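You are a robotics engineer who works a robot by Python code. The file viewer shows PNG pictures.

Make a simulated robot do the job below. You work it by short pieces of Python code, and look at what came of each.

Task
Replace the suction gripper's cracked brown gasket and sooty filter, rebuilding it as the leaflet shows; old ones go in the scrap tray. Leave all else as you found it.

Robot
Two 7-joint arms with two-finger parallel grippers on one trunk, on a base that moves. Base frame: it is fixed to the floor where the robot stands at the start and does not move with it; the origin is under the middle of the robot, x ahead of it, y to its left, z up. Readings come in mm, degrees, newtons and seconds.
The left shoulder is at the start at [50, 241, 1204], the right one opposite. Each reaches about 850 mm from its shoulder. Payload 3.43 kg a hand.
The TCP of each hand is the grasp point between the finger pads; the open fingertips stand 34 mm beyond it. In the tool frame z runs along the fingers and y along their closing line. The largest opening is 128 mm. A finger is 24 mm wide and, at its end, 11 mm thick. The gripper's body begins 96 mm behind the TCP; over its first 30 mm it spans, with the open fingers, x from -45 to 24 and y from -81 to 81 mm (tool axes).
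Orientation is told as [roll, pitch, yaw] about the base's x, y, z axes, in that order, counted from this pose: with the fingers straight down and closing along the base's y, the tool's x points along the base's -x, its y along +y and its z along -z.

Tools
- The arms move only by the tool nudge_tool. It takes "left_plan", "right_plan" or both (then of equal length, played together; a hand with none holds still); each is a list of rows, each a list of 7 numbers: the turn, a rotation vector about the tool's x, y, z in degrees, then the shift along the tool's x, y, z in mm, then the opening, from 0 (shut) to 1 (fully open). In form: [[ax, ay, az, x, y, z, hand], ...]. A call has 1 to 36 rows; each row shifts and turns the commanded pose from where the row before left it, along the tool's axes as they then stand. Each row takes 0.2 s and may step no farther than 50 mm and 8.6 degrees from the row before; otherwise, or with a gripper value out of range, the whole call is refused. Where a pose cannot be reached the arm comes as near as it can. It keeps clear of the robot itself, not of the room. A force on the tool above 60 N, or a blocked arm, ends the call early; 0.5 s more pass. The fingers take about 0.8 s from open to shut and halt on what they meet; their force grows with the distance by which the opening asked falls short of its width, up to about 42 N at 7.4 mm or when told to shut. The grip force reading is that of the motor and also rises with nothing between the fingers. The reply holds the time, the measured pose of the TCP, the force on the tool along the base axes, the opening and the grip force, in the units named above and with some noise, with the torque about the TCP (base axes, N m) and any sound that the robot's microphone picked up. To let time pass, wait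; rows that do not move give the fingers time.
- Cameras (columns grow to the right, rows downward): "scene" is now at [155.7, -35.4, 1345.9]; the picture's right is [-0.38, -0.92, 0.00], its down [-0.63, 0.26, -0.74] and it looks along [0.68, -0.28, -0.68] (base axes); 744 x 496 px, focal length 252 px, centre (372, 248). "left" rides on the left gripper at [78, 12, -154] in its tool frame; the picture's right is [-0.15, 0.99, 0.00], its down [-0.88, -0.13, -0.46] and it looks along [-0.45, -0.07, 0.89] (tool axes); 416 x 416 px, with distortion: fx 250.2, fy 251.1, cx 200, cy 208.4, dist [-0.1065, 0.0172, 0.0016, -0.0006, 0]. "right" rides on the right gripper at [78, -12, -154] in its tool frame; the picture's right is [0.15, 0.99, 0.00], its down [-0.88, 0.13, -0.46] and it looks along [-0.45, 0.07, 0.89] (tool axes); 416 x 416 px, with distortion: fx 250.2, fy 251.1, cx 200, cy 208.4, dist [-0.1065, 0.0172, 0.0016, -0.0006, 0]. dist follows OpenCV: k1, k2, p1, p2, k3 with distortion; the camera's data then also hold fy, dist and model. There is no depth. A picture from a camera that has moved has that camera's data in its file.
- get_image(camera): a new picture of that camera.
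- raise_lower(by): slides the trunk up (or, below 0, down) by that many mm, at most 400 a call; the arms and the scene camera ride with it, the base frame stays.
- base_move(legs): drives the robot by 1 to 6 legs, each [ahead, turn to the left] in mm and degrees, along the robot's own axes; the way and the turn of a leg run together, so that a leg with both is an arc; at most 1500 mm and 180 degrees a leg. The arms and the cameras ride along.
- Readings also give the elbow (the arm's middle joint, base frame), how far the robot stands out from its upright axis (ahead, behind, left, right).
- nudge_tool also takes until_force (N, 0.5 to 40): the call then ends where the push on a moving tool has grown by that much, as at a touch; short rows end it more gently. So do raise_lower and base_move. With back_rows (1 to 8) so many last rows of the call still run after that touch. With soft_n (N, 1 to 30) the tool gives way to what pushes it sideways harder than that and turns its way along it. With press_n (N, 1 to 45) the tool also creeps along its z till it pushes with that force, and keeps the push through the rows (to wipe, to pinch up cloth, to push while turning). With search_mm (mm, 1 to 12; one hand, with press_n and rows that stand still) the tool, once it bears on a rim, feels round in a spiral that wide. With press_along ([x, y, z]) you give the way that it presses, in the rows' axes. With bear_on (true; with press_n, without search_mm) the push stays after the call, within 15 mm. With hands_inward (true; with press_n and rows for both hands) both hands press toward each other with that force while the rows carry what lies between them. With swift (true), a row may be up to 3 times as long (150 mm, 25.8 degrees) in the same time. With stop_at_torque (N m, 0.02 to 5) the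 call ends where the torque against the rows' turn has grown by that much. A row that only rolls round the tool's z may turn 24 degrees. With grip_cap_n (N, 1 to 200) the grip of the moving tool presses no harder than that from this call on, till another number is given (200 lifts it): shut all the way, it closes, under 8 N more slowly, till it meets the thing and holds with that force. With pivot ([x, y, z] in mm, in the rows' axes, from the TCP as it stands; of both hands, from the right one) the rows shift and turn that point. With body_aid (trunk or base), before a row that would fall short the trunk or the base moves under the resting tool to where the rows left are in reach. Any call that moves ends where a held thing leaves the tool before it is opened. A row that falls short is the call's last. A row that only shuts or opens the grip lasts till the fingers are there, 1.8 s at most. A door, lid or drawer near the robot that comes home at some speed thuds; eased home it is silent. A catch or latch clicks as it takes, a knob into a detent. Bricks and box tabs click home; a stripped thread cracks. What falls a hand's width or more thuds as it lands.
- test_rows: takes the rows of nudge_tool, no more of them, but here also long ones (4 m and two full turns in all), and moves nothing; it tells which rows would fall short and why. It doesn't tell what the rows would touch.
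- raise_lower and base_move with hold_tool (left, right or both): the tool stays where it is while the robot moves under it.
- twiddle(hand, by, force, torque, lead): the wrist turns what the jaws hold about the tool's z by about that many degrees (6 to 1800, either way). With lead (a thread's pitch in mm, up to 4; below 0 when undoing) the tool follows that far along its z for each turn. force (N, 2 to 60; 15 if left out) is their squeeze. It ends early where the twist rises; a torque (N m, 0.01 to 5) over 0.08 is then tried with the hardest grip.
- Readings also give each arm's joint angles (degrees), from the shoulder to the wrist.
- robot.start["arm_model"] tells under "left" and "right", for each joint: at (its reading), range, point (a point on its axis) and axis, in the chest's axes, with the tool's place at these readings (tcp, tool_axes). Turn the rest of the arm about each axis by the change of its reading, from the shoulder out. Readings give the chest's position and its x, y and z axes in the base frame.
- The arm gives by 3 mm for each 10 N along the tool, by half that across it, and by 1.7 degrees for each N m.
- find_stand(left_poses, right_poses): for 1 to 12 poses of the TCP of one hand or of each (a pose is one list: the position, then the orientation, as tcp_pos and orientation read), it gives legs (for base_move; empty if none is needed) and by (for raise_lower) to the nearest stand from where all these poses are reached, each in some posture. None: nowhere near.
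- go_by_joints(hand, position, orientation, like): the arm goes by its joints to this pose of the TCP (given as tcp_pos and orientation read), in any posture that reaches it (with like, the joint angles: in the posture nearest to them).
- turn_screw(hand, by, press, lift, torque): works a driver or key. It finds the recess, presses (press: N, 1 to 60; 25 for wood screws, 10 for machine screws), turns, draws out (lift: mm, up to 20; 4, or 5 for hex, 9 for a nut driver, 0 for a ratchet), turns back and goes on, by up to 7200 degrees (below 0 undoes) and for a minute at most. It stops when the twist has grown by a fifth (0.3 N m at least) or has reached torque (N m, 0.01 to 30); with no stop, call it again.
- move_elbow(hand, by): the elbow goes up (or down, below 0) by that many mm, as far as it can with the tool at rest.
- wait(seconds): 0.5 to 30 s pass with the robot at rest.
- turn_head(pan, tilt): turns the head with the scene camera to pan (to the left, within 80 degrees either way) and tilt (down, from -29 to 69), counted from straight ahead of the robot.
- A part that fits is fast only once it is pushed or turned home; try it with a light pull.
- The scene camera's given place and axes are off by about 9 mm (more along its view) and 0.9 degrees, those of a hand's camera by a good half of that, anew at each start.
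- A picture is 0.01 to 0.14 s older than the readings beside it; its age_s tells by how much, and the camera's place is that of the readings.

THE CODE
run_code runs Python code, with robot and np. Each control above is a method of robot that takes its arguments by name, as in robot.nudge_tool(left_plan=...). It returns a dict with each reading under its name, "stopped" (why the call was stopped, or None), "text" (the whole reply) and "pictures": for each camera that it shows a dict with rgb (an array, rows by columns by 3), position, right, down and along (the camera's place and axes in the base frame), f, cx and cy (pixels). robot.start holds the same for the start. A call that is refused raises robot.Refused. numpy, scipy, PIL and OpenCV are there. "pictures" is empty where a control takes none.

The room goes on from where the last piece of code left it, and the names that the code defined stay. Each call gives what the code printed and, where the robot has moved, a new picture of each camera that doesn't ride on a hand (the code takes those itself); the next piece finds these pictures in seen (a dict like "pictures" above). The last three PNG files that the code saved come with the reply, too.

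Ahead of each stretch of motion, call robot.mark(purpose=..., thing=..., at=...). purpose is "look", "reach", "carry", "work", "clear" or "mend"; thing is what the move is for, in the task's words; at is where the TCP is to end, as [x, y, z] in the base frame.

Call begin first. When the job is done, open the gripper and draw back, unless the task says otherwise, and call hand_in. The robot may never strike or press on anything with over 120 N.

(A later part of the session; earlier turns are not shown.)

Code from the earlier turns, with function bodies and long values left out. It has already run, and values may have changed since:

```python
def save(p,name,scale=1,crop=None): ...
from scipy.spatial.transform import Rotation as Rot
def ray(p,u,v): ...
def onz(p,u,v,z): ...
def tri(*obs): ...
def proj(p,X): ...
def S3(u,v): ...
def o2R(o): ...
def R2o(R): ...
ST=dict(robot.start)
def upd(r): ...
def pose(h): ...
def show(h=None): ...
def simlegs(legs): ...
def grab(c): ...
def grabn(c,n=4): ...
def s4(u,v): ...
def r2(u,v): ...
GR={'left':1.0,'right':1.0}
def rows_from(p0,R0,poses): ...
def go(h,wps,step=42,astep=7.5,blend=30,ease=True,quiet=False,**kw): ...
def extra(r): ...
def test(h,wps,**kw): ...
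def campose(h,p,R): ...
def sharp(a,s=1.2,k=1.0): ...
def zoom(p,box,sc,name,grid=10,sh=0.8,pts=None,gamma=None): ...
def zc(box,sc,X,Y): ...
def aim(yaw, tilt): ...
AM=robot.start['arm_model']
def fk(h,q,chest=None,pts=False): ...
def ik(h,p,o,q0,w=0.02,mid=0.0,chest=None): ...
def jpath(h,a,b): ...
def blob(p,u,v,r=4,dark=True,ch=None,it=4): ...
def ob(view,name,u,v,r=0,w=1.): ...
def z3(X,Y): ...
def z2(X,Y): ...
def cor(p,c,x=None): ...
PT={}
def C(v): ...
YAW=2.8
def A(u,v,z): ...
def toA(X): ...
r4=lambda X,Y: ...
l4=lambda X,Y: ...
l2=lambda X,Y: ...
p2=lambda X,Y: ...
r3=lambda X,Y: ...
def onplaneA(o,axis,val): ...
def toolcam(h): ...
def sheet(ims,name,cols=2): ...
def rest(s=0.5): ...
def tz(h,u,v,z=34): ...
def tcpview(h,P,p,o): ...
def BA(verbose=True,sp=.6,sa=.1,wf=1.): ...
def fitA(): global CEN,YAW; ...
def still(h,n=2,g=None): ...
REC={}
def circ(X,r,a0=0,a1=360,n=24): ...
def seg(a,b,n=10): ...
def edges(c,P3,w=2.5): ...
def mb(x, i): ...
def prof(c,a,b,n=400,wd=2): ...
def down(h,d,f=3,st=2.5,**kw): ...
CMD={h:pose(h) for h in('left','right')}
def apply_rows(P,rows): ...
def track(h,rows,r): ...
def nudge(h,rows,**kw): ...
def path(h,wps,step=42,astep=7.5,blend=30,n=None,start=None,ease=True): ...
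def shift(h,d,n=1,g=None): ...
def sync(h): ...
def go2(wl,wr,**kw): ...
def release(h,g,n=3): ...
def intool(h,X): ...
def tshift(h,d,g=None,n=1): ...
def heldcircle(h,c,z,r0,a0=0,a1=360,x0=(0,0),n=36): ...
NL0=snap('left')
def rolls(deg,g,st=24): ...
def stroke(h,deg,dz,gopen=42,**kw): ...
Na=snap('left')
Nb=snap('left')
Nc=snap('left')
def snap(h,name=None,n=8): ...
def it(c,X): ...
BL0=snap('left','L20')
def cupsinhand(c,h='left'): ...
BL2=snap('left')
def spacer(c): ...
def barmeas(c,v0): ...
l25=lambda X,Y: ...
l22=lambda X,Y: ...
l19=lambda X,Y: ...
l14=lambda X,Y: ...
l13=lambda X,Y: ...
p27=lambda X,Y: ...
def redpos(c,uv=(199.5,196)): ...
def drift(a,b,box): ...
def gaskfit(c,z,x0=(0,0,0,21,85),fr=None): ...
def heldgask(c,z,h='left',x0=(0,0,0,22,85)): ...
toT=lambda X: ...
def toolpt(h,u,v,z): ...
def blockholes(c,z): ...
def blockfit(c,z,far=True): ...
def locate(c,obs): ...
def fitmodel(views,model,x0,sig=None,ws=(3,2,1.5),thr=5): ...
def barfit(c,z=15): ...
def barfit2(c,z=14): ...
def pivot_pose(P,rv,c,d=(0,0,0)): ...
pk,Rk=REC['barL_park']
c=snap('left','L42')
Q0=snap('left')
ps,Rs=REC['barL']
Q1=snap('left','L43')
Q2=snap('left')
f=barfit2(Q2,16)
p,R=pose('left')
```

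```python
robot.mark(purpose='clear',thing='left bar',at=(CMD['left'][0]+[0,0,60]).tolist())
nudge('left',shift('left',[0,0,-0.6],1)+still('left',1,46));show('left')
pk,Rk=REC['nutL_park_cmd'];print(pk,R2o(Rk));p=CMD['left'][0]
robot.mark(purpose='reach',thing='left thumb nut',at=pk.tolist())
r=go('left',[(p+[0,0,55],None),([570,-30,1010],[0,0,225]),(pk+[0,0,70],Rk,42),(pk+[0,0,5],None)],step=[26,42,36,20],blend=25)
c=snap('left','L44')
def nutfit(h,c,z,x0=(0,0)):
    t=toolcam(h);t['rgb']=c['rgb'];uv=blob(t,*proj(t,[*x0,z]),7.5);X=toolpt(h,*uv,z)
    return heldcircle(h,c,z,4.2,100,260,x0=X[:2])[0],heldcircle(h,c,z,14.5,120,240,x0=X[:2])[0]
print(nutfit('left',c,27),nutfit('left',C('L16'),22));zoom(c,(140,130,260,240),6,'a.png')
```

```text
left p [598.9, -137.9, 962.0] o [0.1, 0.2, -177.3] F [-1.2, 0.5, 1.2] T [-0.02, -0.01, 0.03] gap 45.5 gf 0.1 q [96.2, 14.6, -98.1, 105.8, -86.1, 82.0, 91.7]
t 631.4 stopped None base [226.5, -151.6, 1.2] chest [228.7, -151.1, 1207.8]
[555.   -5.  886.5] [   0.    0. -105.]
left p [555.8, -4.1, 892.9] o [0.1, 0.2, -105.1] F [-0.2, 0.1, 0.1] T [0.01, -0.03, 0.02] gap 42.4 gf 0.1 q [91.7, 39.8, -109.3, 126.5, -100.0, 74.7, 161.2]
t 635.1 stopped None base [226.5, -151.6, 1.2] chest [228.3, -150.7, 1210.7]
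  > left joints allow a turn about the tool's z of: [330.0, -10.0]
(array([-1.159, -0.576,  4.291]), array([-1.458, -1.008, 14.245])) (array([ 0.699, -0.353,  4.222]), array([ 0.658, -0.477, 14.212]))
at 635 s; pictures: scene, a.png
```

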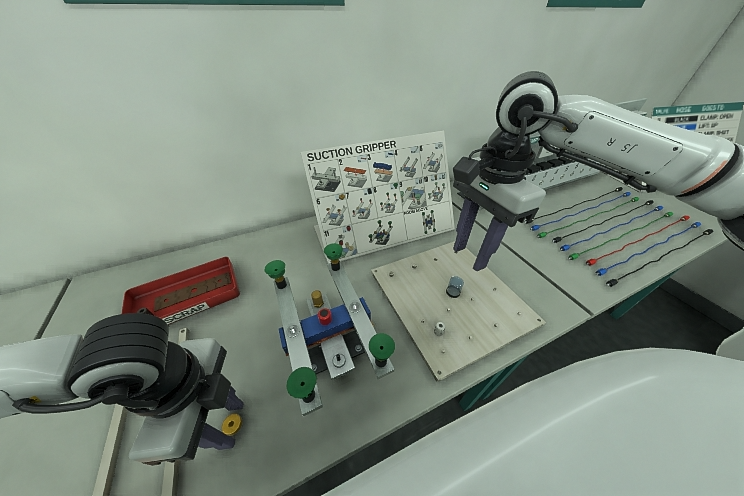

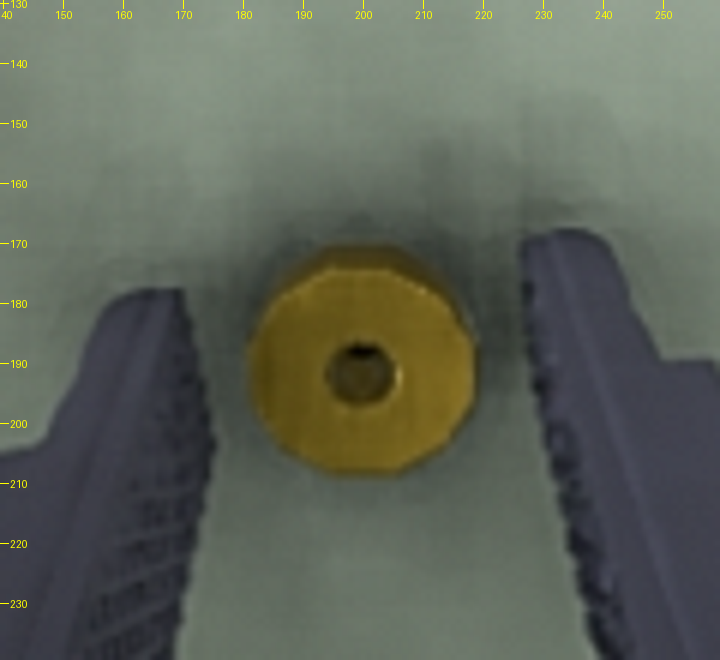

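```python
r=nudge('left',tshift('left',[-1.5,-0.4,2.5])+shift('left',[0,0,-8],4),until_force=2.5);show('left')
r=nudge('left',shift('left',[0,0,0.4],1,36)+still('left',2,0),grip_cap_n=20);show('left')
T0=snap('left');print(nutfit('left',T0,21))
robot.mark(purpose='carry',thing='left thumb nut',at=[634.8,-138.3,992])
r=nudge('left',shift('left',[0,0,10],2));show('left')
T1=snap('left');print(nutfit('left',T1,21));zoom(T1,(140,130,260,240),6,'a.png')
```

```text
left p [554.9, -5.7, 882.8] o [0.1, 0.2, -105.1] F [0.4, 0.7, 0.2] T [-0.02, 0.0, -0.06] gap 42.4 gf 0.1 q [90.5, 39.2, -109.8, 126.0, -101.5, 74.2, 161.7]
t 636.8 stopped stopped in row 5 (left hand): the force on the tool changed by as much as was asked; the commanded pose now lies on the row's line, as far along as the tool got base [226.5, -151.6, 1.2] chest [228.1, -150.7, 1210.7]
left p [554.7, -5.7, 882.8] o [0.0, 0.0, -105.1] F [0.2, 0.3, 0.7] T [-0.01, -0.03, -0.02] gap 27.7 gf 20.5 q [90.5, 39.2, -109.8, 126.0, -101.5, 74.2, 161.7]
t 638.5 stopped None base [226.5, -151.6, 1.2] chest [228.2, -150.7, 1210.7]
(array([-0.218, -0.557,  4.336]), array([-1.024, -0.903, 14.092]))
left p [555.1, -7.0, 894.3] o [0.1, 0.0, -105.1] F [0.5, 0.1, -0.2] T [-0.04, -0.01, 0.01] gap 27.2 gf 20.3 q [91.5, 39.6, -108.7, 126.5, -99.8, 75.1, 161.4]
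t 639.3 stopped None base [226.5, -151.6, 1.2] chest [228.2, -150.7, 1210.7]
(array([-0.374, -0.646,  4.243]), array([-0.524, -0.259, 14.799]))
at 639 s; pictures: scene, a.png
```

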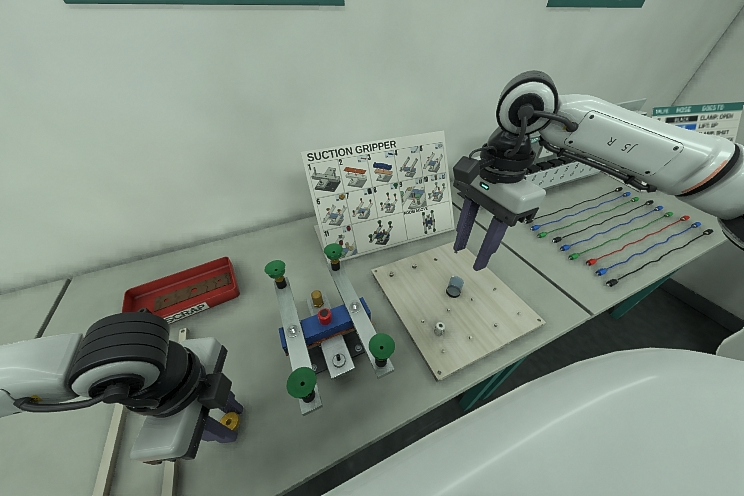

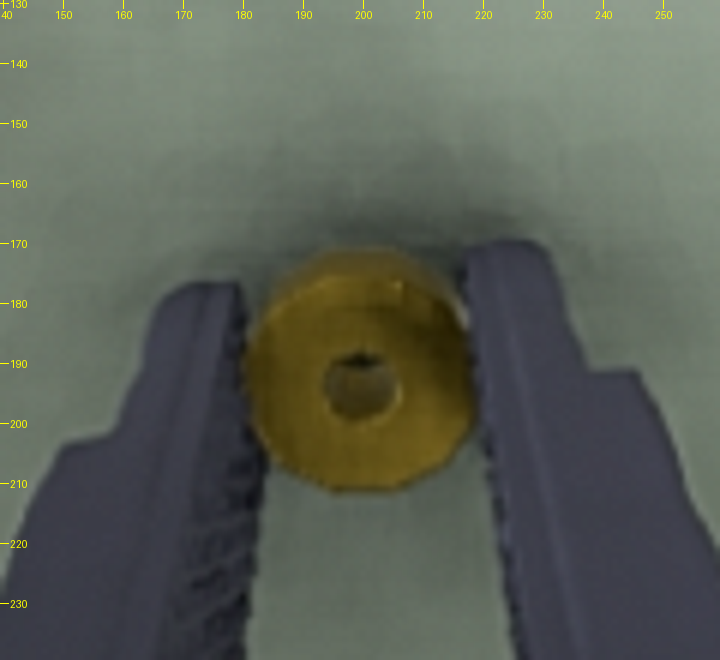

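```python
pn,Rn=REC['nutL_cmd'];print(pn,R2o(Rn));p=CMD['left'][0]
pt=np.array([pn[0],pn[1],1000.])
r=go('left',[(p+[0,-3,50],None),([585,-40,1000],None),(pt+[0,8,14],Rn),(pt,None)],step=[22,30,26,9],blend=18)
T2=snap('left','L45');print(nutfit('left',T2,19.5))
zoom(T2,(60,60,340,290),4,'a.png',20,pts=proj(T2,[PT[n] for n in('stR','stL','sil','cFL','cBL')]));sheet([zoom(Nc,(150,140,250,240),6,None),zoom(T2,(150,140,250,240),6,None)],'b.png')
```

```text
[ 634.87120081 -138.95345246  993.2       ] [   0.    0. -105.]
left p [635.6, -140.4, 1000.3] o [0.0, 0.2, -105.2] F [0.1, -0.7, -1.1] T [-0.01, -0.01, -0.02] gap 27.2 gf 20.6 q [101.3, 13.5, -96.7, 97.5, -79.6, 84.7, 156.2]
t 642.0 stopped None base [226.5, -151.6, 1.2] chest [229.5, -150.6, 1203.4]
  > left joints allow a turn about the tool's z of: [330.0, -50.0]
(array([ 0.433, -0.367,  4.24 ]), array([ 1.026, -0.58 , 14.889]))
at 642 s; pictures: scene, a.png, b.png
```

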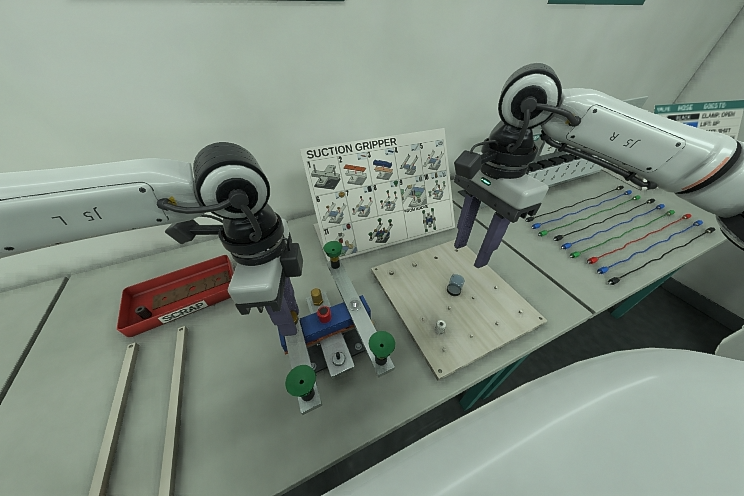

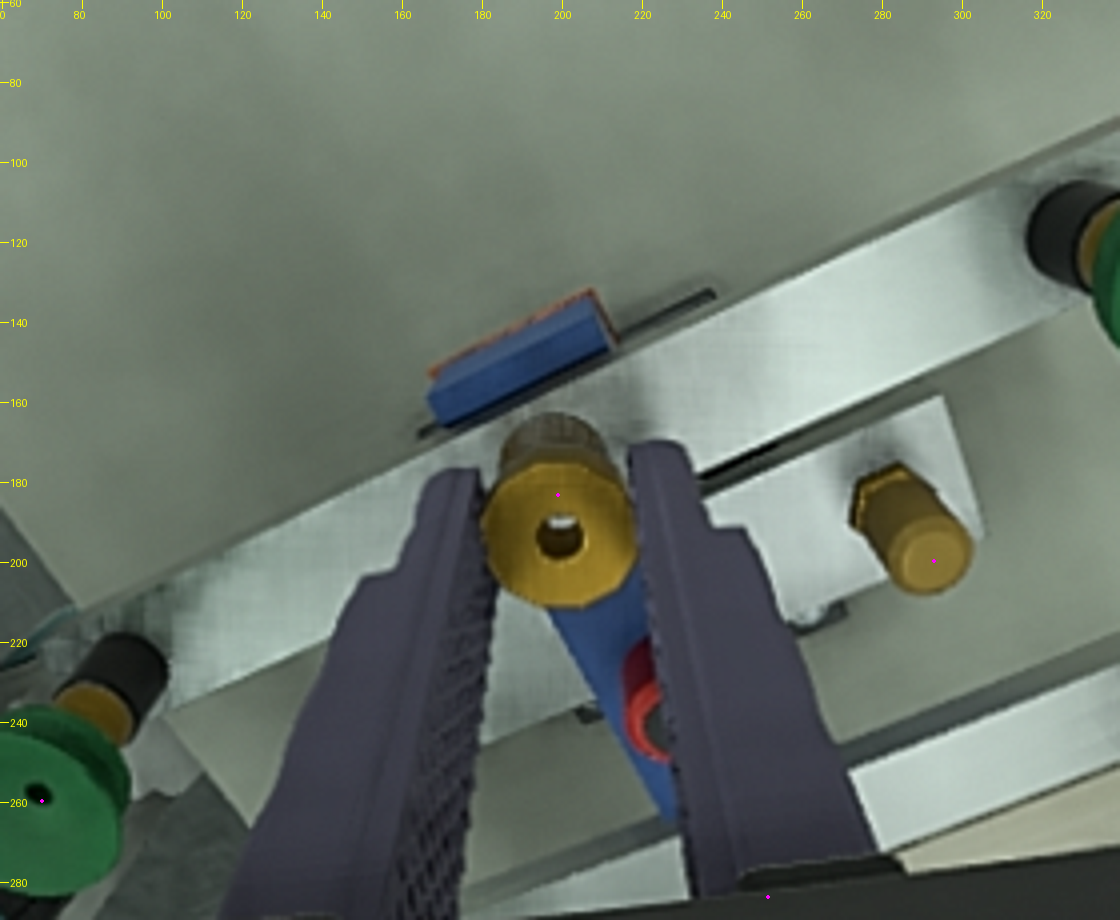

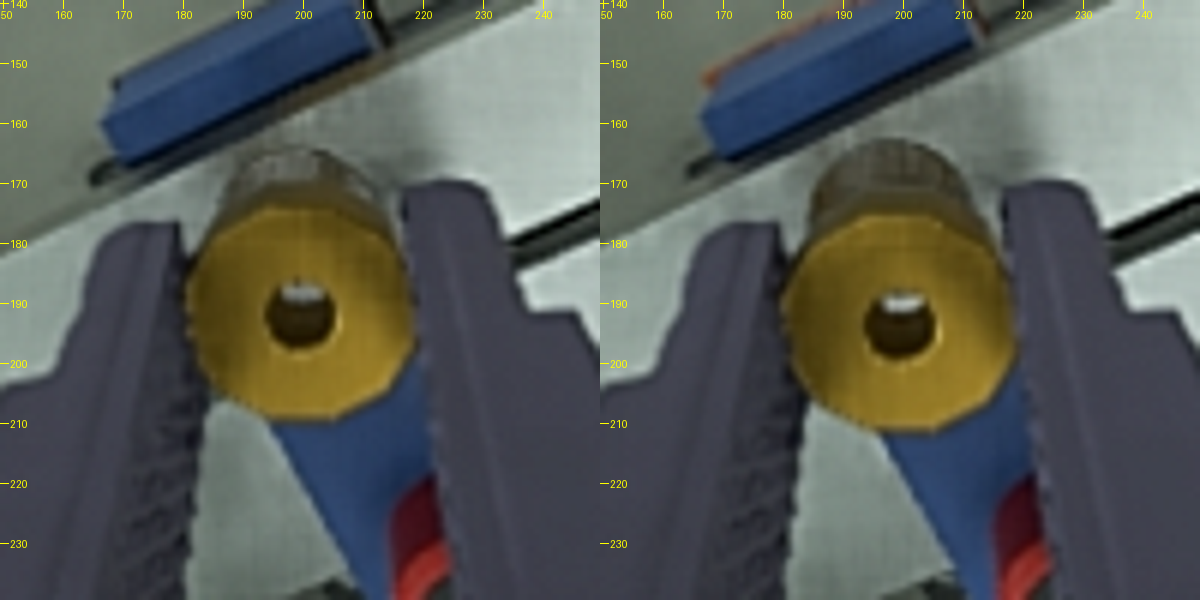

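```python
for nm,k,zz in[('Nc',Nc,1002.6),('T2',T2,1000.1)]:
    t=toolcam('left');t['rgb']=k['rgb']
    w=fitmodel([t],lambda x,i:[circ([x[0],x[1],zz-947],x[2],-55,55,16)],[1,0,12],sig=[3,3,.05],ws=(2.5,1.5,1))
    s_=fitmodel([k],lambda x,i:[circ([x[0],x[1],939],x[2],200,380,16)],[*PT['sil'][:2],9],sig=[3,3,.5])
    print(nm,'washer',w,'sil',s_,'stud by sil',it(k,PT['stL']+np.r_[s_[0][:2]-PT['sil'][:2],0]))
```

```text
Traceback (most recent call last):
  File "code107", line 6, in <module>
    print(nm,'washer',w,'sil',s_,'stud by sil',it(k,PT['stL']+np.r_[s_[0][:2]-PT['sil'][:2],0]))
                                               ~~^^^^^^^^^^^^^^^^^^^^^^^^^^^^^^^^^^^^^^^^^^^^^^
  File "code64", line 11, in it
    def it(c,X): p,R=c['tcp'];return (R.T@(np.array(X)-p)).round(2)
                     ~^^^^^^^
KeyError: 'tcp'
at 642 s; pictures: none, as the robot has not moved
```

```python
def studfromsil(h,k,zz,R,name,guess):
    t=toolcam(h);t['rgb']=k['rgb']
    d=R.T@(PT['sil']-PT[name]);d[2]=0
    s_=fitmodel([t],lambda x,i:[circ([x[0],x[1],zz-939],x[2],90,270,16)],[d[0]+guess[0],d[1]+guess[1],9],sig=[3,3,.5])[0]
    return (s_[:2]-d[:2]).round(2),s_[2]
for nm,k,zz in[('Nc',Nc,1002.6),('T2',T2,1000.1)]:
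    t=toolcam('left');t['rgb']=k['rgb']
    w=fitmodel([t],lambda x,i:[circ([x[0],x[1],zz-947],x[2],-55,55,16)],[1,0,12],sig=[3,3,.05],ws=(2.5,1.5,1))
    print(nm,'washer',w,'stud by sil',studfromsil('left',k,zz,o2R([0,0,-105]),'stL',(0,0)))
```

```text
Nc washer (array([ 0.199, -0.872, 12.   ]), 0.2, 14) stud by sil (array([-0.09, -0.9 ]), np.float64(10.571))
T2 washer (array([ 2.182, -1.404, 11.992]), 0.1, 16) stud by sil (array([ 1.84, -1.31]), np.float64(10.346))
at 642 s; pictures: none, as the robot has not moved
```

```python
r=nudge('left',tshift('left',[1.55,-0.7,2])+shift('left',[0,0,-14],9),until_force=3);show('left');print(CMD['left'][0])
T3=snap('left');print(nutfit('left',T3,19.5))
sheet([zoom(Na,(150,140,250,240),6,None),zoom(T3,(150,140,250,240),6,None)],'b.png')
```

```text
left p [633.8, -136.8, 994.4] o [0.0, 0.2, -105.2] F [0.5, 0.4, 0.5] T [0.0, -0.03, -0.04] gap 27.2 gf 20.8 q [100.8, 14.0, -97.2, 98.1, -80.2, 84.2, 156.3]
t 643.7 stopped stopped in row 6 (left hand): the force on the tool changed by as much as was asked; the commanded pose now lies on the row's line, as far along as the tool got base [226.5, -151.6, 1.2] chest [229.4, -150.5, 1203.4]
[ 634.59622225 -137.2750941   994.4       ]
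(array([ 0.429, -0.38 ,  4.228]), array([ 1.143, -0.526, 14.913]))
at 644 s; pictures: scene, b.png
```

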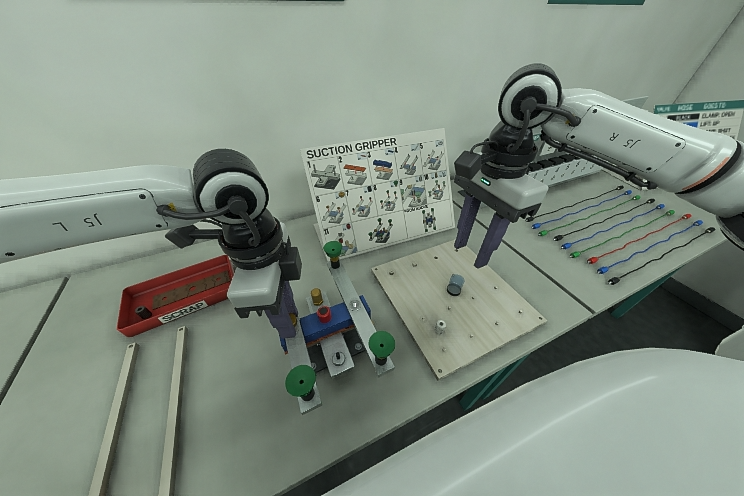

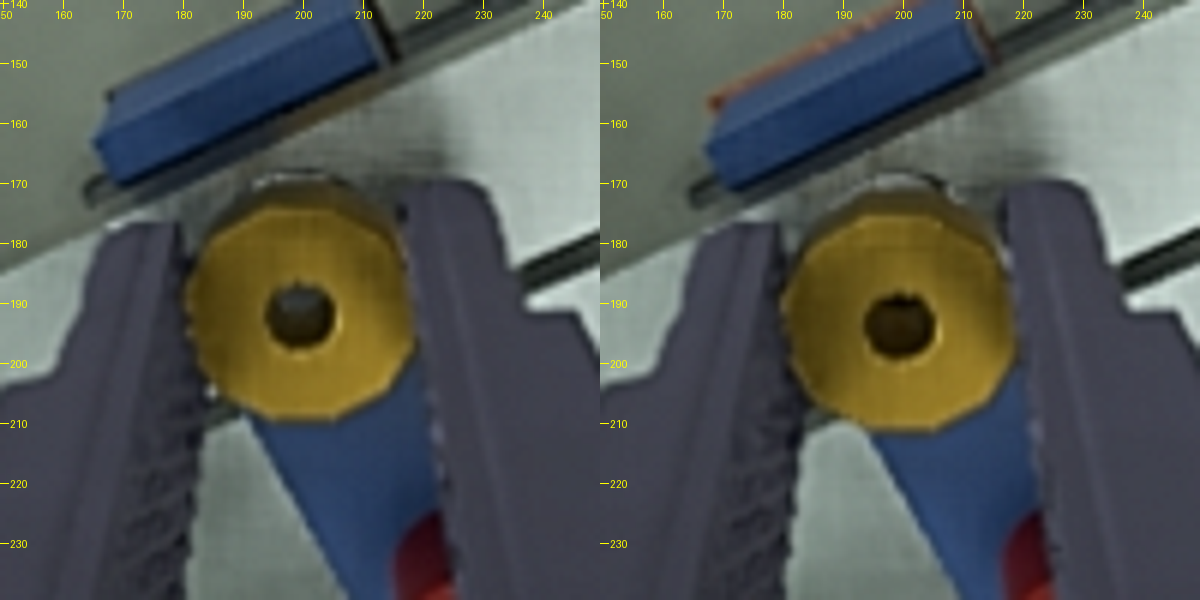

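```python
for nm,k,zz in[('Na',Na,990.3),('Nb',Nb,992.6),('T3',T3,994.4)]:
    print(nm,'stud by sil',studfromsil('left',k,zz,o2R([0,0,-105]),'stL',(0,0)),nutfit('left',k,21)[0])
```

```text
Na stud by sil (array([ 0.46, -0.85]), np.float64(10.525)) [ 1.069 -0.24   4.174]
Nb stud by sil (array([ 0.46, -0.59]), np.float64(10.454)) [ 1.042 -0.228  4.154]
T3 stud by sil (array([-0.69, -0.52]), np.float64(10.524)) [-0.214 -0.483  4.274]
at 644 s; pictures: none, as the robot has not moved
```

```python
r=nudge('left',tshift('left',[-1.3,0.3,-0.8])+still('left',1));show('left')
T4=snap('left');print(studfromsil('left',T4,995.2,o2R([0,0,-105]),'stL',(0,0)),nutfit('left',T4,19.5)[0])
```

```text
left p [634.2, -139.5, 995.4] o [0.0, 0.2, -105.2] F [-0.5, -0.4, -0.9] T [-0.01, -0.02, -0.01] gap 27.2 gf 20.0 q [100.9, 13.8, -97.1, 98.0, -80.1, 84.2, 156.4]
t 644.3 stopped None base [226.5, -151.6, 1.2] chest [229.4, -150.6, 1203.4]
(array([ 0.78, -0.25]), np.float64(10.639)) [ 0.447 -0.371  4.245]
at 644 s; pictures: scene
```

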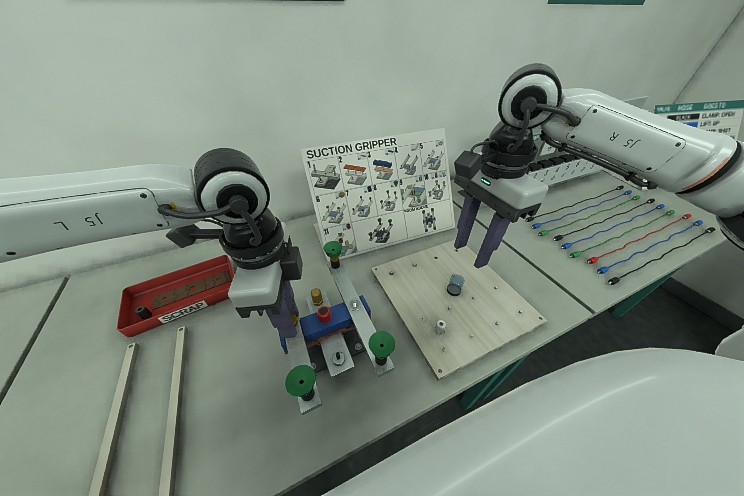

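```python
r=nudge('left',tshift('left',[0,0.35,1])+shift('left',[0,0,-12],8),until_force=3.5);show('left');print(CMD['left'][0])
T5=snap('left');print(studfromsil('left',T5,pose('left')[0][2],o2R([0,0,-105]),'stL',(0,0)),nutfit('left',T5,19.5))
sheet([zoom(Na,(150,140,250,240),6,None),zoom(T5,(150,140,250,240),6,None)],'b.png')
```

```text
left p [634.8, -138.4, 988.8] o [-0.2, 0.1, -105.2] F [-2.1, 0.6, -0.2] T [0.0, 0.05, 0.01] gap 27.2 gf 20.2 q [100.1, 13.5, -97.7, 97.7, -80.8, 83.7, 156.4]
t 646.2 stopped stopped in row 7 (left hand): the force on the tool changed by as much as was asked; the commanded pose now lies on the row's line, as far along as the tool got base [226.5, -151.6, 1.2] chest [229.1, -150.5, 1203.4]
[ 634.88760928 -138.69903005  988.8       ]
(array([0.07, 0.75]), np.float64(10.563)) (array([ 0.457, -0.348,  4.186]), array([ 1.528, -0.552, 15.226]))
at 646 s; pictures: scene, b.png
```

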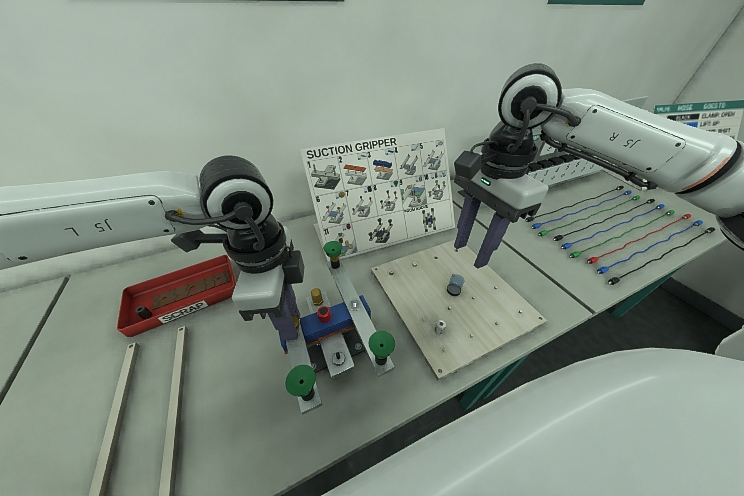

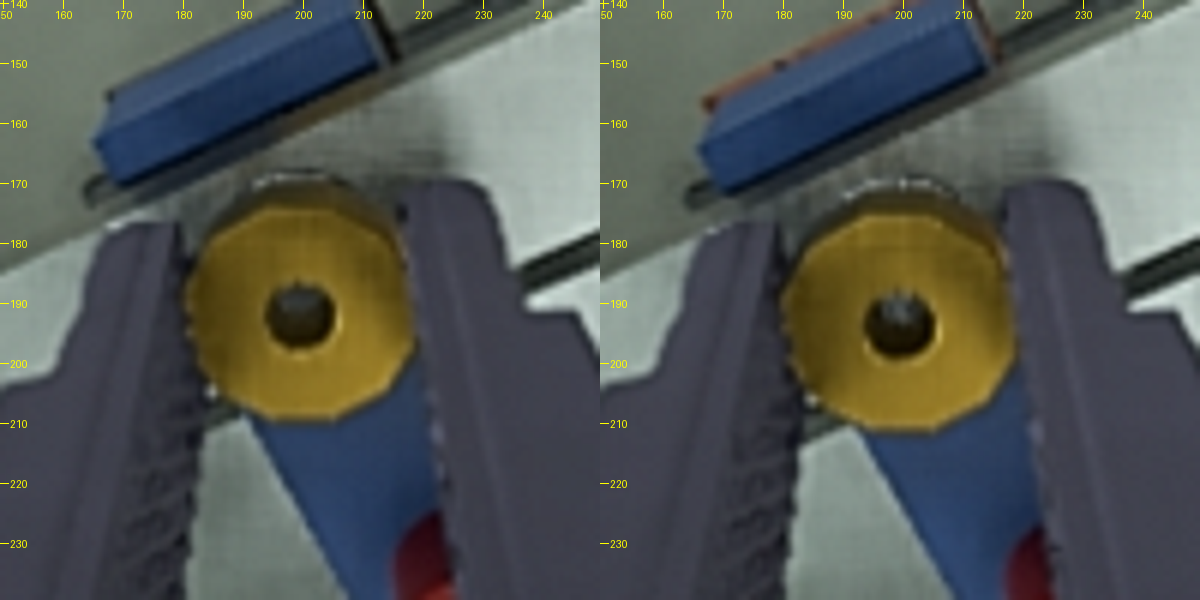

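```python
robot.mark(purpose='work',thing='left thumb nut',at=[634.7,-138.5,982])
rows=shift('left',[-0.3,0.1,-1.5])+rolls(24,0,12)+rolls(288,0)
r=nudge('left',rows,stop_at_torque=0.3);show('left');extra(r)
T6=snap('left');print(nutfit('left',T6,19.5),CMD['left'][0],R2o(CMD['left'][1]))
sheet([zoom(NL0,(150,140,250,240),6,None),zoom(T6,(150,140,250,240),6,None)],'b.png')
```

```text
left p [635.7, -138.1, 986.1] o [-0.1, -0.1, -57.3] F [0.1, -0.4, 0.7] T [-0.02, 0.04, 0.06] gap 27.2 gf 20.6 q [92.5, 14.2, -89.7, 98.2, -87.6, 90.5, -154.7]
t 649.7 stopped None base [226.5, -151.6, 1.2] chest [228.4, -150.2, 1206.2]
  > left joints allow a turn about the tool's z of: [10.0, -330.0]
(array([ 0.545, -0.264,  4.347]), array([ 1.488, -0.001, 15.134])) [ 634.58760928 -138.59903005  987.3       ] [  0.   0. -57.]
at 650 s; pictures: scene, b.png
```

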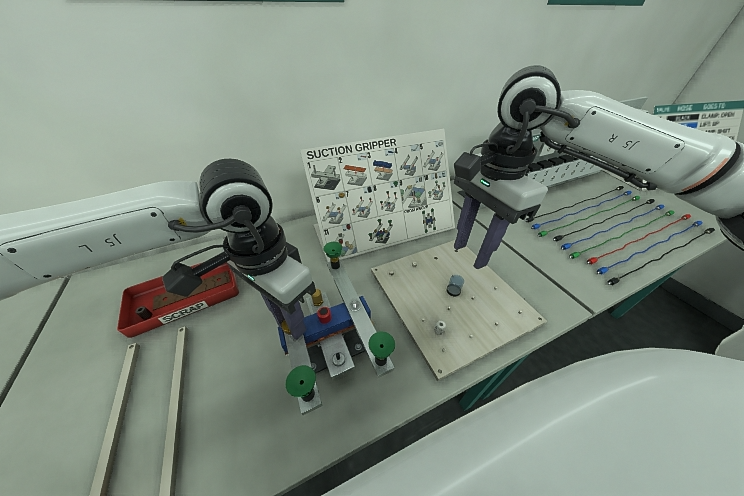

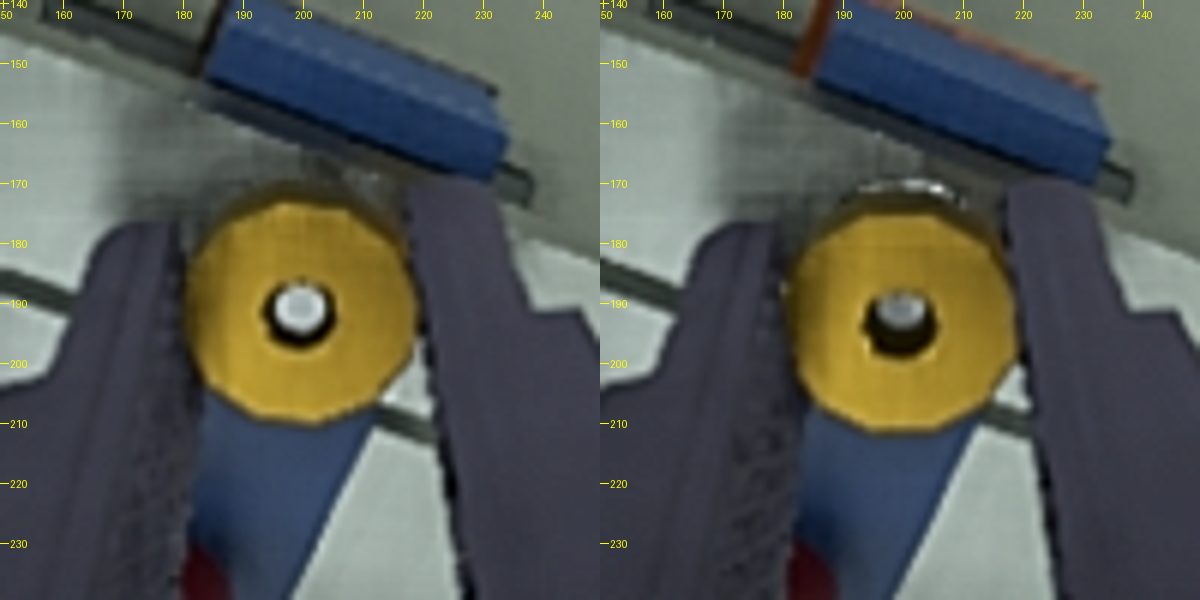

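```python
def studdepth(h,c):
    t=toolcam(h);t['rgb']=c['rgb'];uv=proj(t,[0.3,-0.3,20]);hole=blob(c,*uv,8,ch=lambda a:a[...,0]-a[...,2]);st=blob(c,hole[0],hole[1]-1.5,5,dark=False,ch=lambda a:a[...,2]);return round(hole[1]-st[1],2)
print(studdepth('left',NL0),studdepth('left',T6))
def tighten(h,n,zmin,tq=0.3,st=24,deg=312,gopen=42):
    for i in range(n):
        dz=-min(0.8,max(0,CMD[h][0][2]-zmin))
        g=gopen/128.
        nudge(h,[[0,0,0,0,0,0,g]]+rolls(-deg,gopen)+[[0,0,0,0,0,float(-dz),g]]+[[0,0,0,0,0,0,0]])
        r=nudge(h,rolls(deg,0,st),stop_at_torque=tq);show(h)
        c=snap(h,n=4);print('  stud offset px',studdepth(h,c))
        if r['stopped']: extra(r);break
    return r,c
r,c=tighten('left',3,984)
sheet([zoom(NL0,(150,140,250,240),6,None),zoom(c,(150,140,250,240),6,None)],'b.png')
```

```text
0.97 2.24
left p [635.5, -138.0, 983.8] o [0.0, 0.1, -57.1] F [-4.0, -0.2, 0.1] T [-0.04, -0.01, -0.01] gap 27.5 gf 20.1 q [92.0, 14.1, -89.8, 97.9, -87.8, 90.6, -154.7]
t 658.2 stopped None base [226.5, -151.6, 1.2] chest [228.9, -149.8, 1205.4]
  stud offset px 2.02
left p [635.6, -137.7, 984.1] o [-0.2, 0.0, -56.8] F [-2.6, -2.5, 0.6] T [0.08, -0.05, 0.03] gap 27.4 gf 20.9 q [92.1, 14.2, -90.0, 98.0, -87.7, 90.2, -154.6]
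t 667.2 stopped None base [226.5, -151.6, 1.2] chest [228.7, -150.1, 1206.1]
  stud offset px 1.66
left p [634.1, -138.5, 982.6] o [0.0, -0.1, -57.2] F [-3.8, 0.4, -0.4] T [-0.02, 0.04, 0.03] gap 27.1 gf 19.8 q [92.0, 14.4, -89.7, 98.3, -87.9, 90.4, -154.7]
t 675.9 stopped None base [226.5, -151.6, 1.2] chest [228.2, -151.1, 1204.1]
  stud offset px 1.38
at 676 s; pictures: scene, b.png
```

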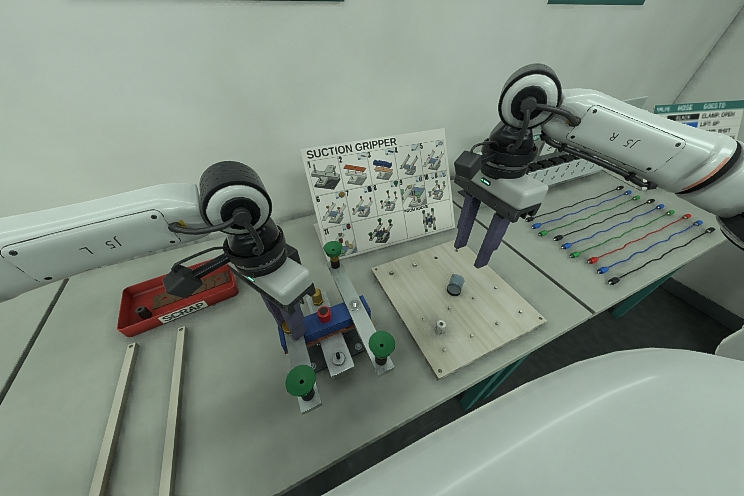

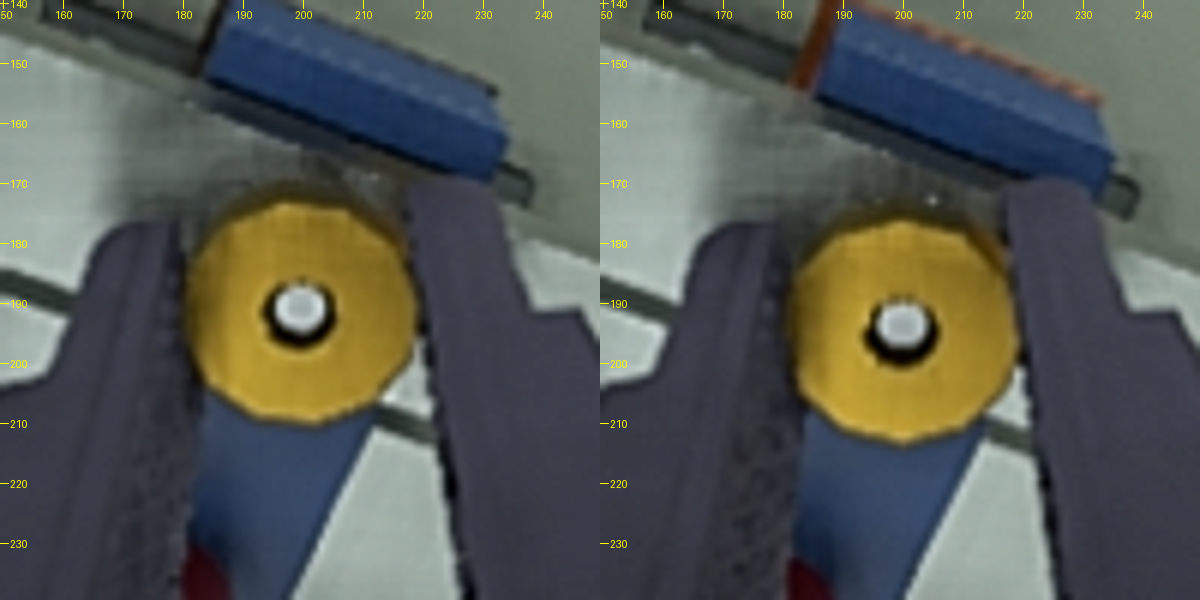

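```python
nudge('left',[[0,0,0,0,0,0,42/128]]+tshift('left',[-0.8,-0.4,0],42)+rolls(-312,42)+[[0,0,0,0,0,0,0]]*2)
r=nudge('left',rolls(312,0,14),stop_at_torque=0.3);show('left');extra(r)
c=snap('left');print(studdepth('left',c))
sheet([zoom(NL0,(150,140,250,240),6,None),zoom(c,(150,140,250,240),6,None)],'b.png')
```

```text
left p [634.3, -137.3, 982.8] o [0.3, -0.4, 55.3] F [0.3, -0.3, 1.1] T [0.1, 0.09, 0.02] gap 27.5 gf 20.4 q [94.5, 14.0, -92.0, 97.9, -85.9, 89.0, -42.4]
t 685.2 stopped stopped in row 16 (left hand): the torque grew by the amount asked; the commanded pose is now the measured one base [226.5, -151.6, 1.2] chest [228.4, -150.1, 1201.8]
  > left joints allow a turn about the tool's z of: [130.0, -250.0]
  > stopped in row 16 (left hand): the torque grew by the amount asked; the commanded pose is now the measured one
0.95
at 685 s; pictures: scene, b.png
```

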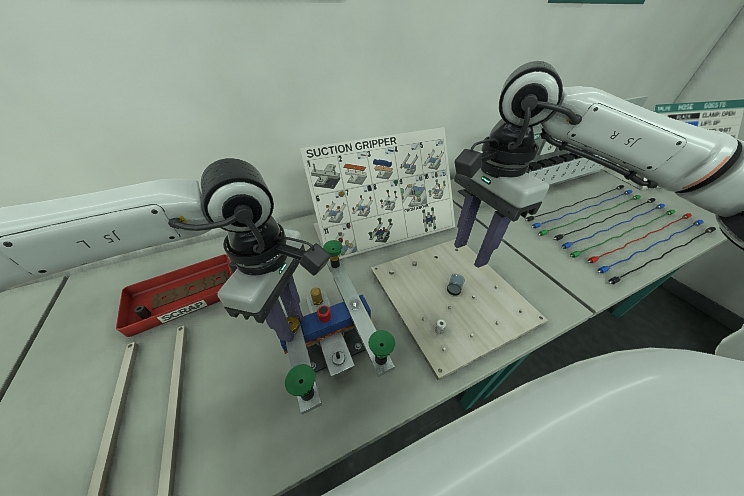

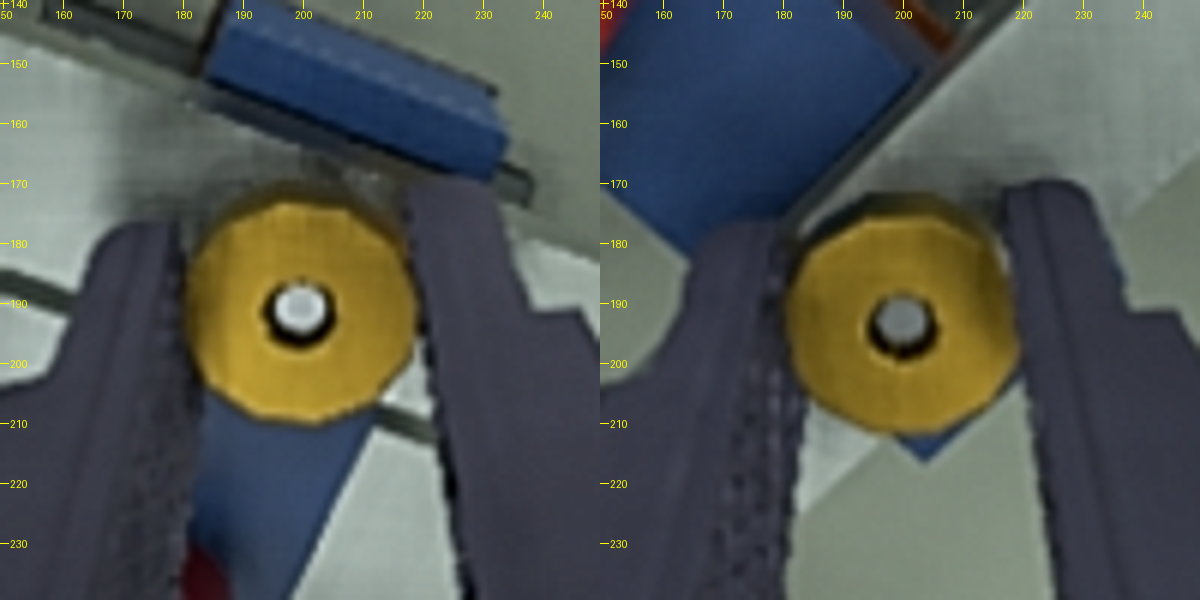

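```python
sync('left');GR['left']=0
r=nudge('left',still('left',1,0)+rolls(24,0,2),stop_at_torque=0.5,grip_cap_n=40);show('left');extra(r)
c=snap('left');print(studdepth('left',c));zoom(c,(150,140,250,240),6,'b.png')
```

```text
left p [634.2, -137.3, 982.8] o [0.2, -0.5, 51.6] F [0.2, 0.9, 0.4] T [-0.1, 0.05, -0.04] gap 27.2 gf 40.0 q [94.4, 13.9, -91.9, 98.0, -86.0, 89.1, -45.9]
t 686.7 stopped stopped in row 4 (left hand): the torque grew by the amount asked; the commanded pose is now the measured one base [226.5, -151.6, 1.2] chest [228.4, -150.1, 1201.8]
  > left joints allow a turn about the tool's z of: [120.0, -220.0]
  > stopped in row 4 (left hand): the torque grew by the amount asked; the commanded pose is now the measured one
0.96
at 687 s; pictures: scene, b.png
```

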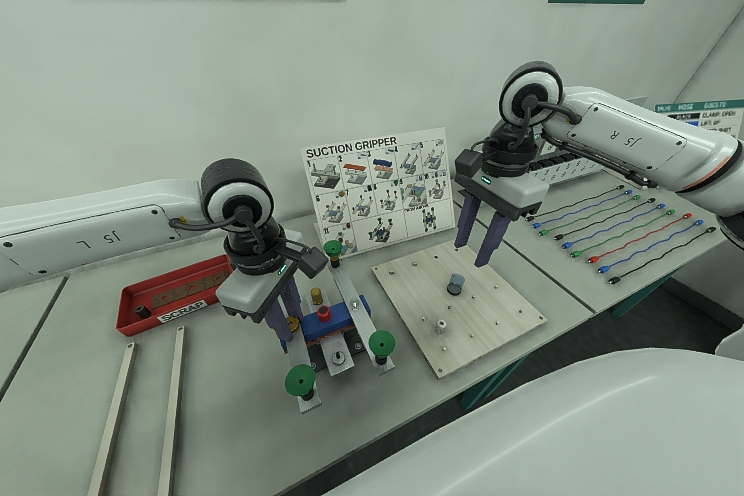

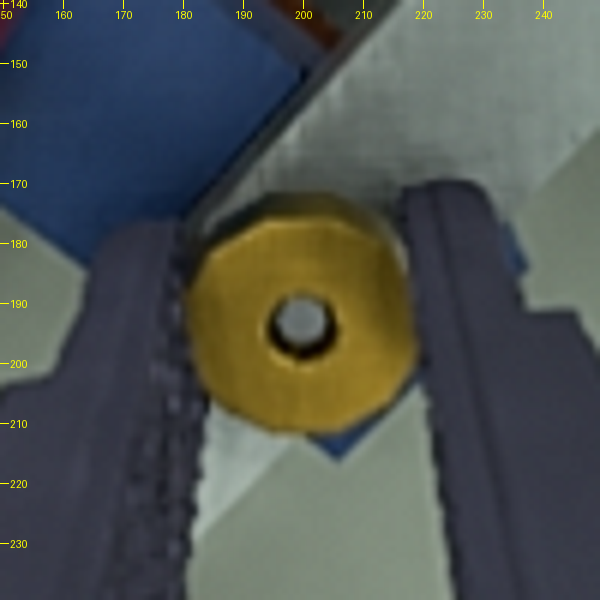

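```python
sync('left');GR['left']=0
views=[C('R10'),C('R11'),C('L35'),C('L30')]
def m(x,i):
    if i<2: return [circ([x[0],x[1],864],x[2],200,350,14),circ([x[0],x[1],858.5],x[3],200,340,14),circ([x[0],x[1],864],4.2,190,350,12)]
    return [circ([x[0],x[1],858.5],x[3],220,320,12),circ([x[0],x[1],864],x[2],220,320,10)]
x,e,n=fitmodel(views,m,[640,-280.5,8.5,14.7],sig=[4,4,1,.3]);print(x,e,n,toA([x[0],x[1],858]));NUT=np.array([x[0],x[1],850.])
sheet([zoom(v,(130,0,220,90) if i<2 else (140,30,230,120),5,None,pts=proj(v,np.vstack(m(x,i)))) for i,v in enumerate(views)],'a.png')
TH=33
Rp=Rot.from_euler('z',YAW,degrees=True).as_matrix()@Rot.from_euler('x',TH,degrees=True).as_matrix()@o2R([0,0,-90]);print(Rp.round(2))
corner=NUT+Rot.from_euler('z',YAW,degrees=True).apply([0,-2,1.2])
pp=corner-Rp@np.array([-11.2,0,34]);print('pick TCP',pp.round(1),R2o(Rp).round(1))
ncen=Rp.T@(NUT+[0,0,4.25]-pp);nax=Rp.T@np.array([0,0,1.]);print('nut in right tool',ncen.round(1),nax.round(3))
qr=np.array(ST['right_joint angles']);ql=np.array(ST['left_joint angles'])
qp,e=ik('right',pp,Rp,qr,w=.01,mid=1);print(qp.round(),e,fk('right',qp,pts=True)[2][3].round())
```

```text
[ 641.164 -281.005    8.855   14.407] 0.29 95 [  0.  -83.3 858. ]
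[[-0.04  1.   -0.03]
 [ 0.84  0.05  0.54]
 [ 0.54  0.   -0.84]]
pick TCP [ 641.7 -292.1  885.8] [  0.   33.  -87.3]
nut in right tool [-7.9 -0.  32.5] [ 0.545  0.    -0.839]
[ 60.  59. -75. 110. -84.  61. -49.] 0.0014048058795830232 [ 447. -641. 1119.]
at 687 s; pictures: a.png
```

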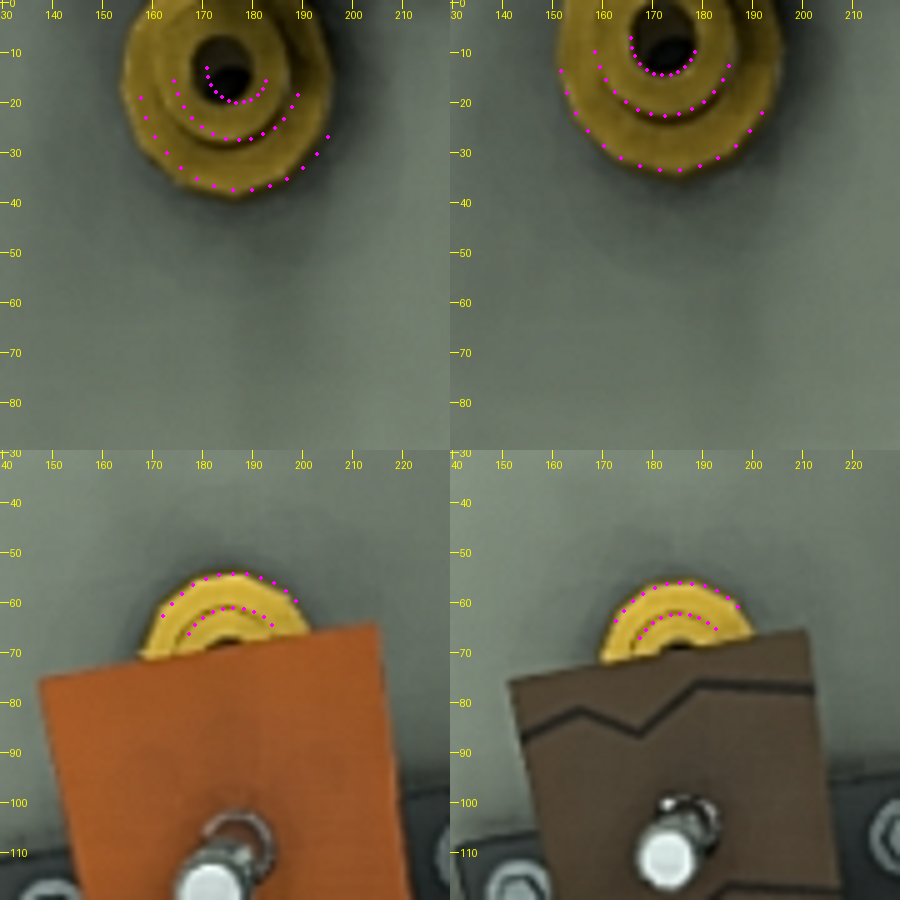

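```python
show('left'); show('right')
print(NUT, pp, R2o(Rp), ncen, nax)
print(PT)
```

```text
left p [634.2, -137.3, 982.8] o [0.2, -0.5, 51.6] F [0.2, 0.9, 0.4] T [-0.1, 0.05, -0.04] gap 27.2 gf 40.0 q [94.4, 13.9, -91.9, 98.0, -86.0, 89.1, -45.9]
t 686.7 stopped stopped in row 4 (left hand): the torque grew by the amount asked; the commanded pose is now the measured one base [226.5, -151.6, 1.2] chest [228.4, -150.1, 1201.8]
right p [619.6, -489.7, 1050.4] o [0.1, -0.2, -86.9] F [-0.1, -0.2, -0.3] T [-0.03, 0.04, 0.0] gap 46.5 gf 0.1 q [88.1, 73.1, -71.5, 115.4, -83.2, 105.4, -48.6]
t 686.7 stopped stopped in row 4 (left hand): the torque grew by the amount asked; the commanded pose is now the measured one base [226.5, -151.6, 1.2] chest [228.4, -150.1, 1201.8]
[ 641.164 -281.005  850.   ] [ 641.69644557 -292.11686759  885.8147565 ] [  0.          33.         -87.25666568] [-7.86150981 -0.         32.53133284] [ 0.54463904  0.         -0.83867057]
{'bBL': array([ 780.37608976, -361.21924387,  863.30465271]), 'bBR': array([ 794.01315086, -631.24246993,  861.67316002]), 'bFL': array([ 496.19078464, -374.72639609,  863.2513331 ]), 'bFR': array([ 508.57703089, -643.28339305,  864.37961894]), 'cBL': array([ 748.83643418, -132.73445801,  995.78982982]), 'cBR': array([ 754.58586387, -251.97465486,  995.34282532]), 'cFL': array([ 520.02482746, -143.42139986,  995.45476709]), 'cFR': array([ 525.54337379, -263.19772976,  995.45068692]), 'filt': array([ 567.73632908, -418.5575319 ,  890.87090007]), 'g1': array([519.79300153,  66.4330265 , 865.74708068]), 'g2': array([517.15061407, 126.23631483, 866.01661333]), 'g3': array([514.05914737, 186.28842754, 866.1923664 ]), 'h1': array([ 760.48886249, -601.73585317,  863.46676966]), 'h2': array([ 757.73978265, -531.97067328,  863.50297594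]), 'rLf': array([772.79984999, 183.1643059 , 863.21369967]), 'rLn': array([477.44220095, 169.01081767, 863.88923392]), 'rRn': array([481.61315352,  79.39872861, 863.28934746]), 'red': array([ 637.54583529, -198.23105436,  963.83331074]), 'sFL': array([ 596.37879897, -151.9865401 ,  857.44778432]), 'sFR': array([ 601.33646961, -247.44017676,  859.12132613]), 'bowl': array([ 569.67680427, -201.17081666,  945.51961167]), 'nutL': array([ 634.60886099, -138.39318947,  961.33256747]), 'nutR': array([ 640.20315963, -258.5580928 ,  960.90416763]), 'sil': array([ 705.38564098, -194.98252913,  939.74985597]), 'oldf': array([ 569.5809584 , -201.31191965,  939.94405215]), 'sBR': array([ 677.46170465, -243.83487705,  859.19871273]), 'rRf': array([775.27332644,  93.4140819 , 865.52360557]), 'stL': array([ 634.69675013, -138.21799602,  960.20120812]), 'stR': array([ 640.23607934, -257.45258871,  961.23484627]), 'boss': array([ 562.62591099, -193.22704757,  885.48985742]), 'spig': array([ 570.02875279, -201.16903692,  927.84901129])}
at 687 s; pictures: none, as the robot has not moved
```

```python
s=snap('scene','s_ctx'); l=snap('left','l_ctx'); r_=snap('right','r_ctx')
zoom(s,(0,0,744,496),2,'s.png',grid=50)
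zoom(l,(0,0,416,416),2,'l.png',grid=50)
zoom(r_,(0,0,416,416),2,'r.png',grid=50)
print(AM['left']['range'],AM['right']['range'])
```

```text
[[-66.0, 170.0], [-23.0, 147.0], [-147.0, 147.0], [2.0, 144.0], [-164.0, 164.0], [-115.0, 115.0], [-172.0, 172.0]] [[-66.0, 170.0], [-23.0, 147.0], [-147.0, 147.0], [2.0, 144.0], [-164.0, 164.0], [-115.0, 115.0], [-172.0, 172.0]]
at 687 s; pictures: s.png, l.png, r.png
```

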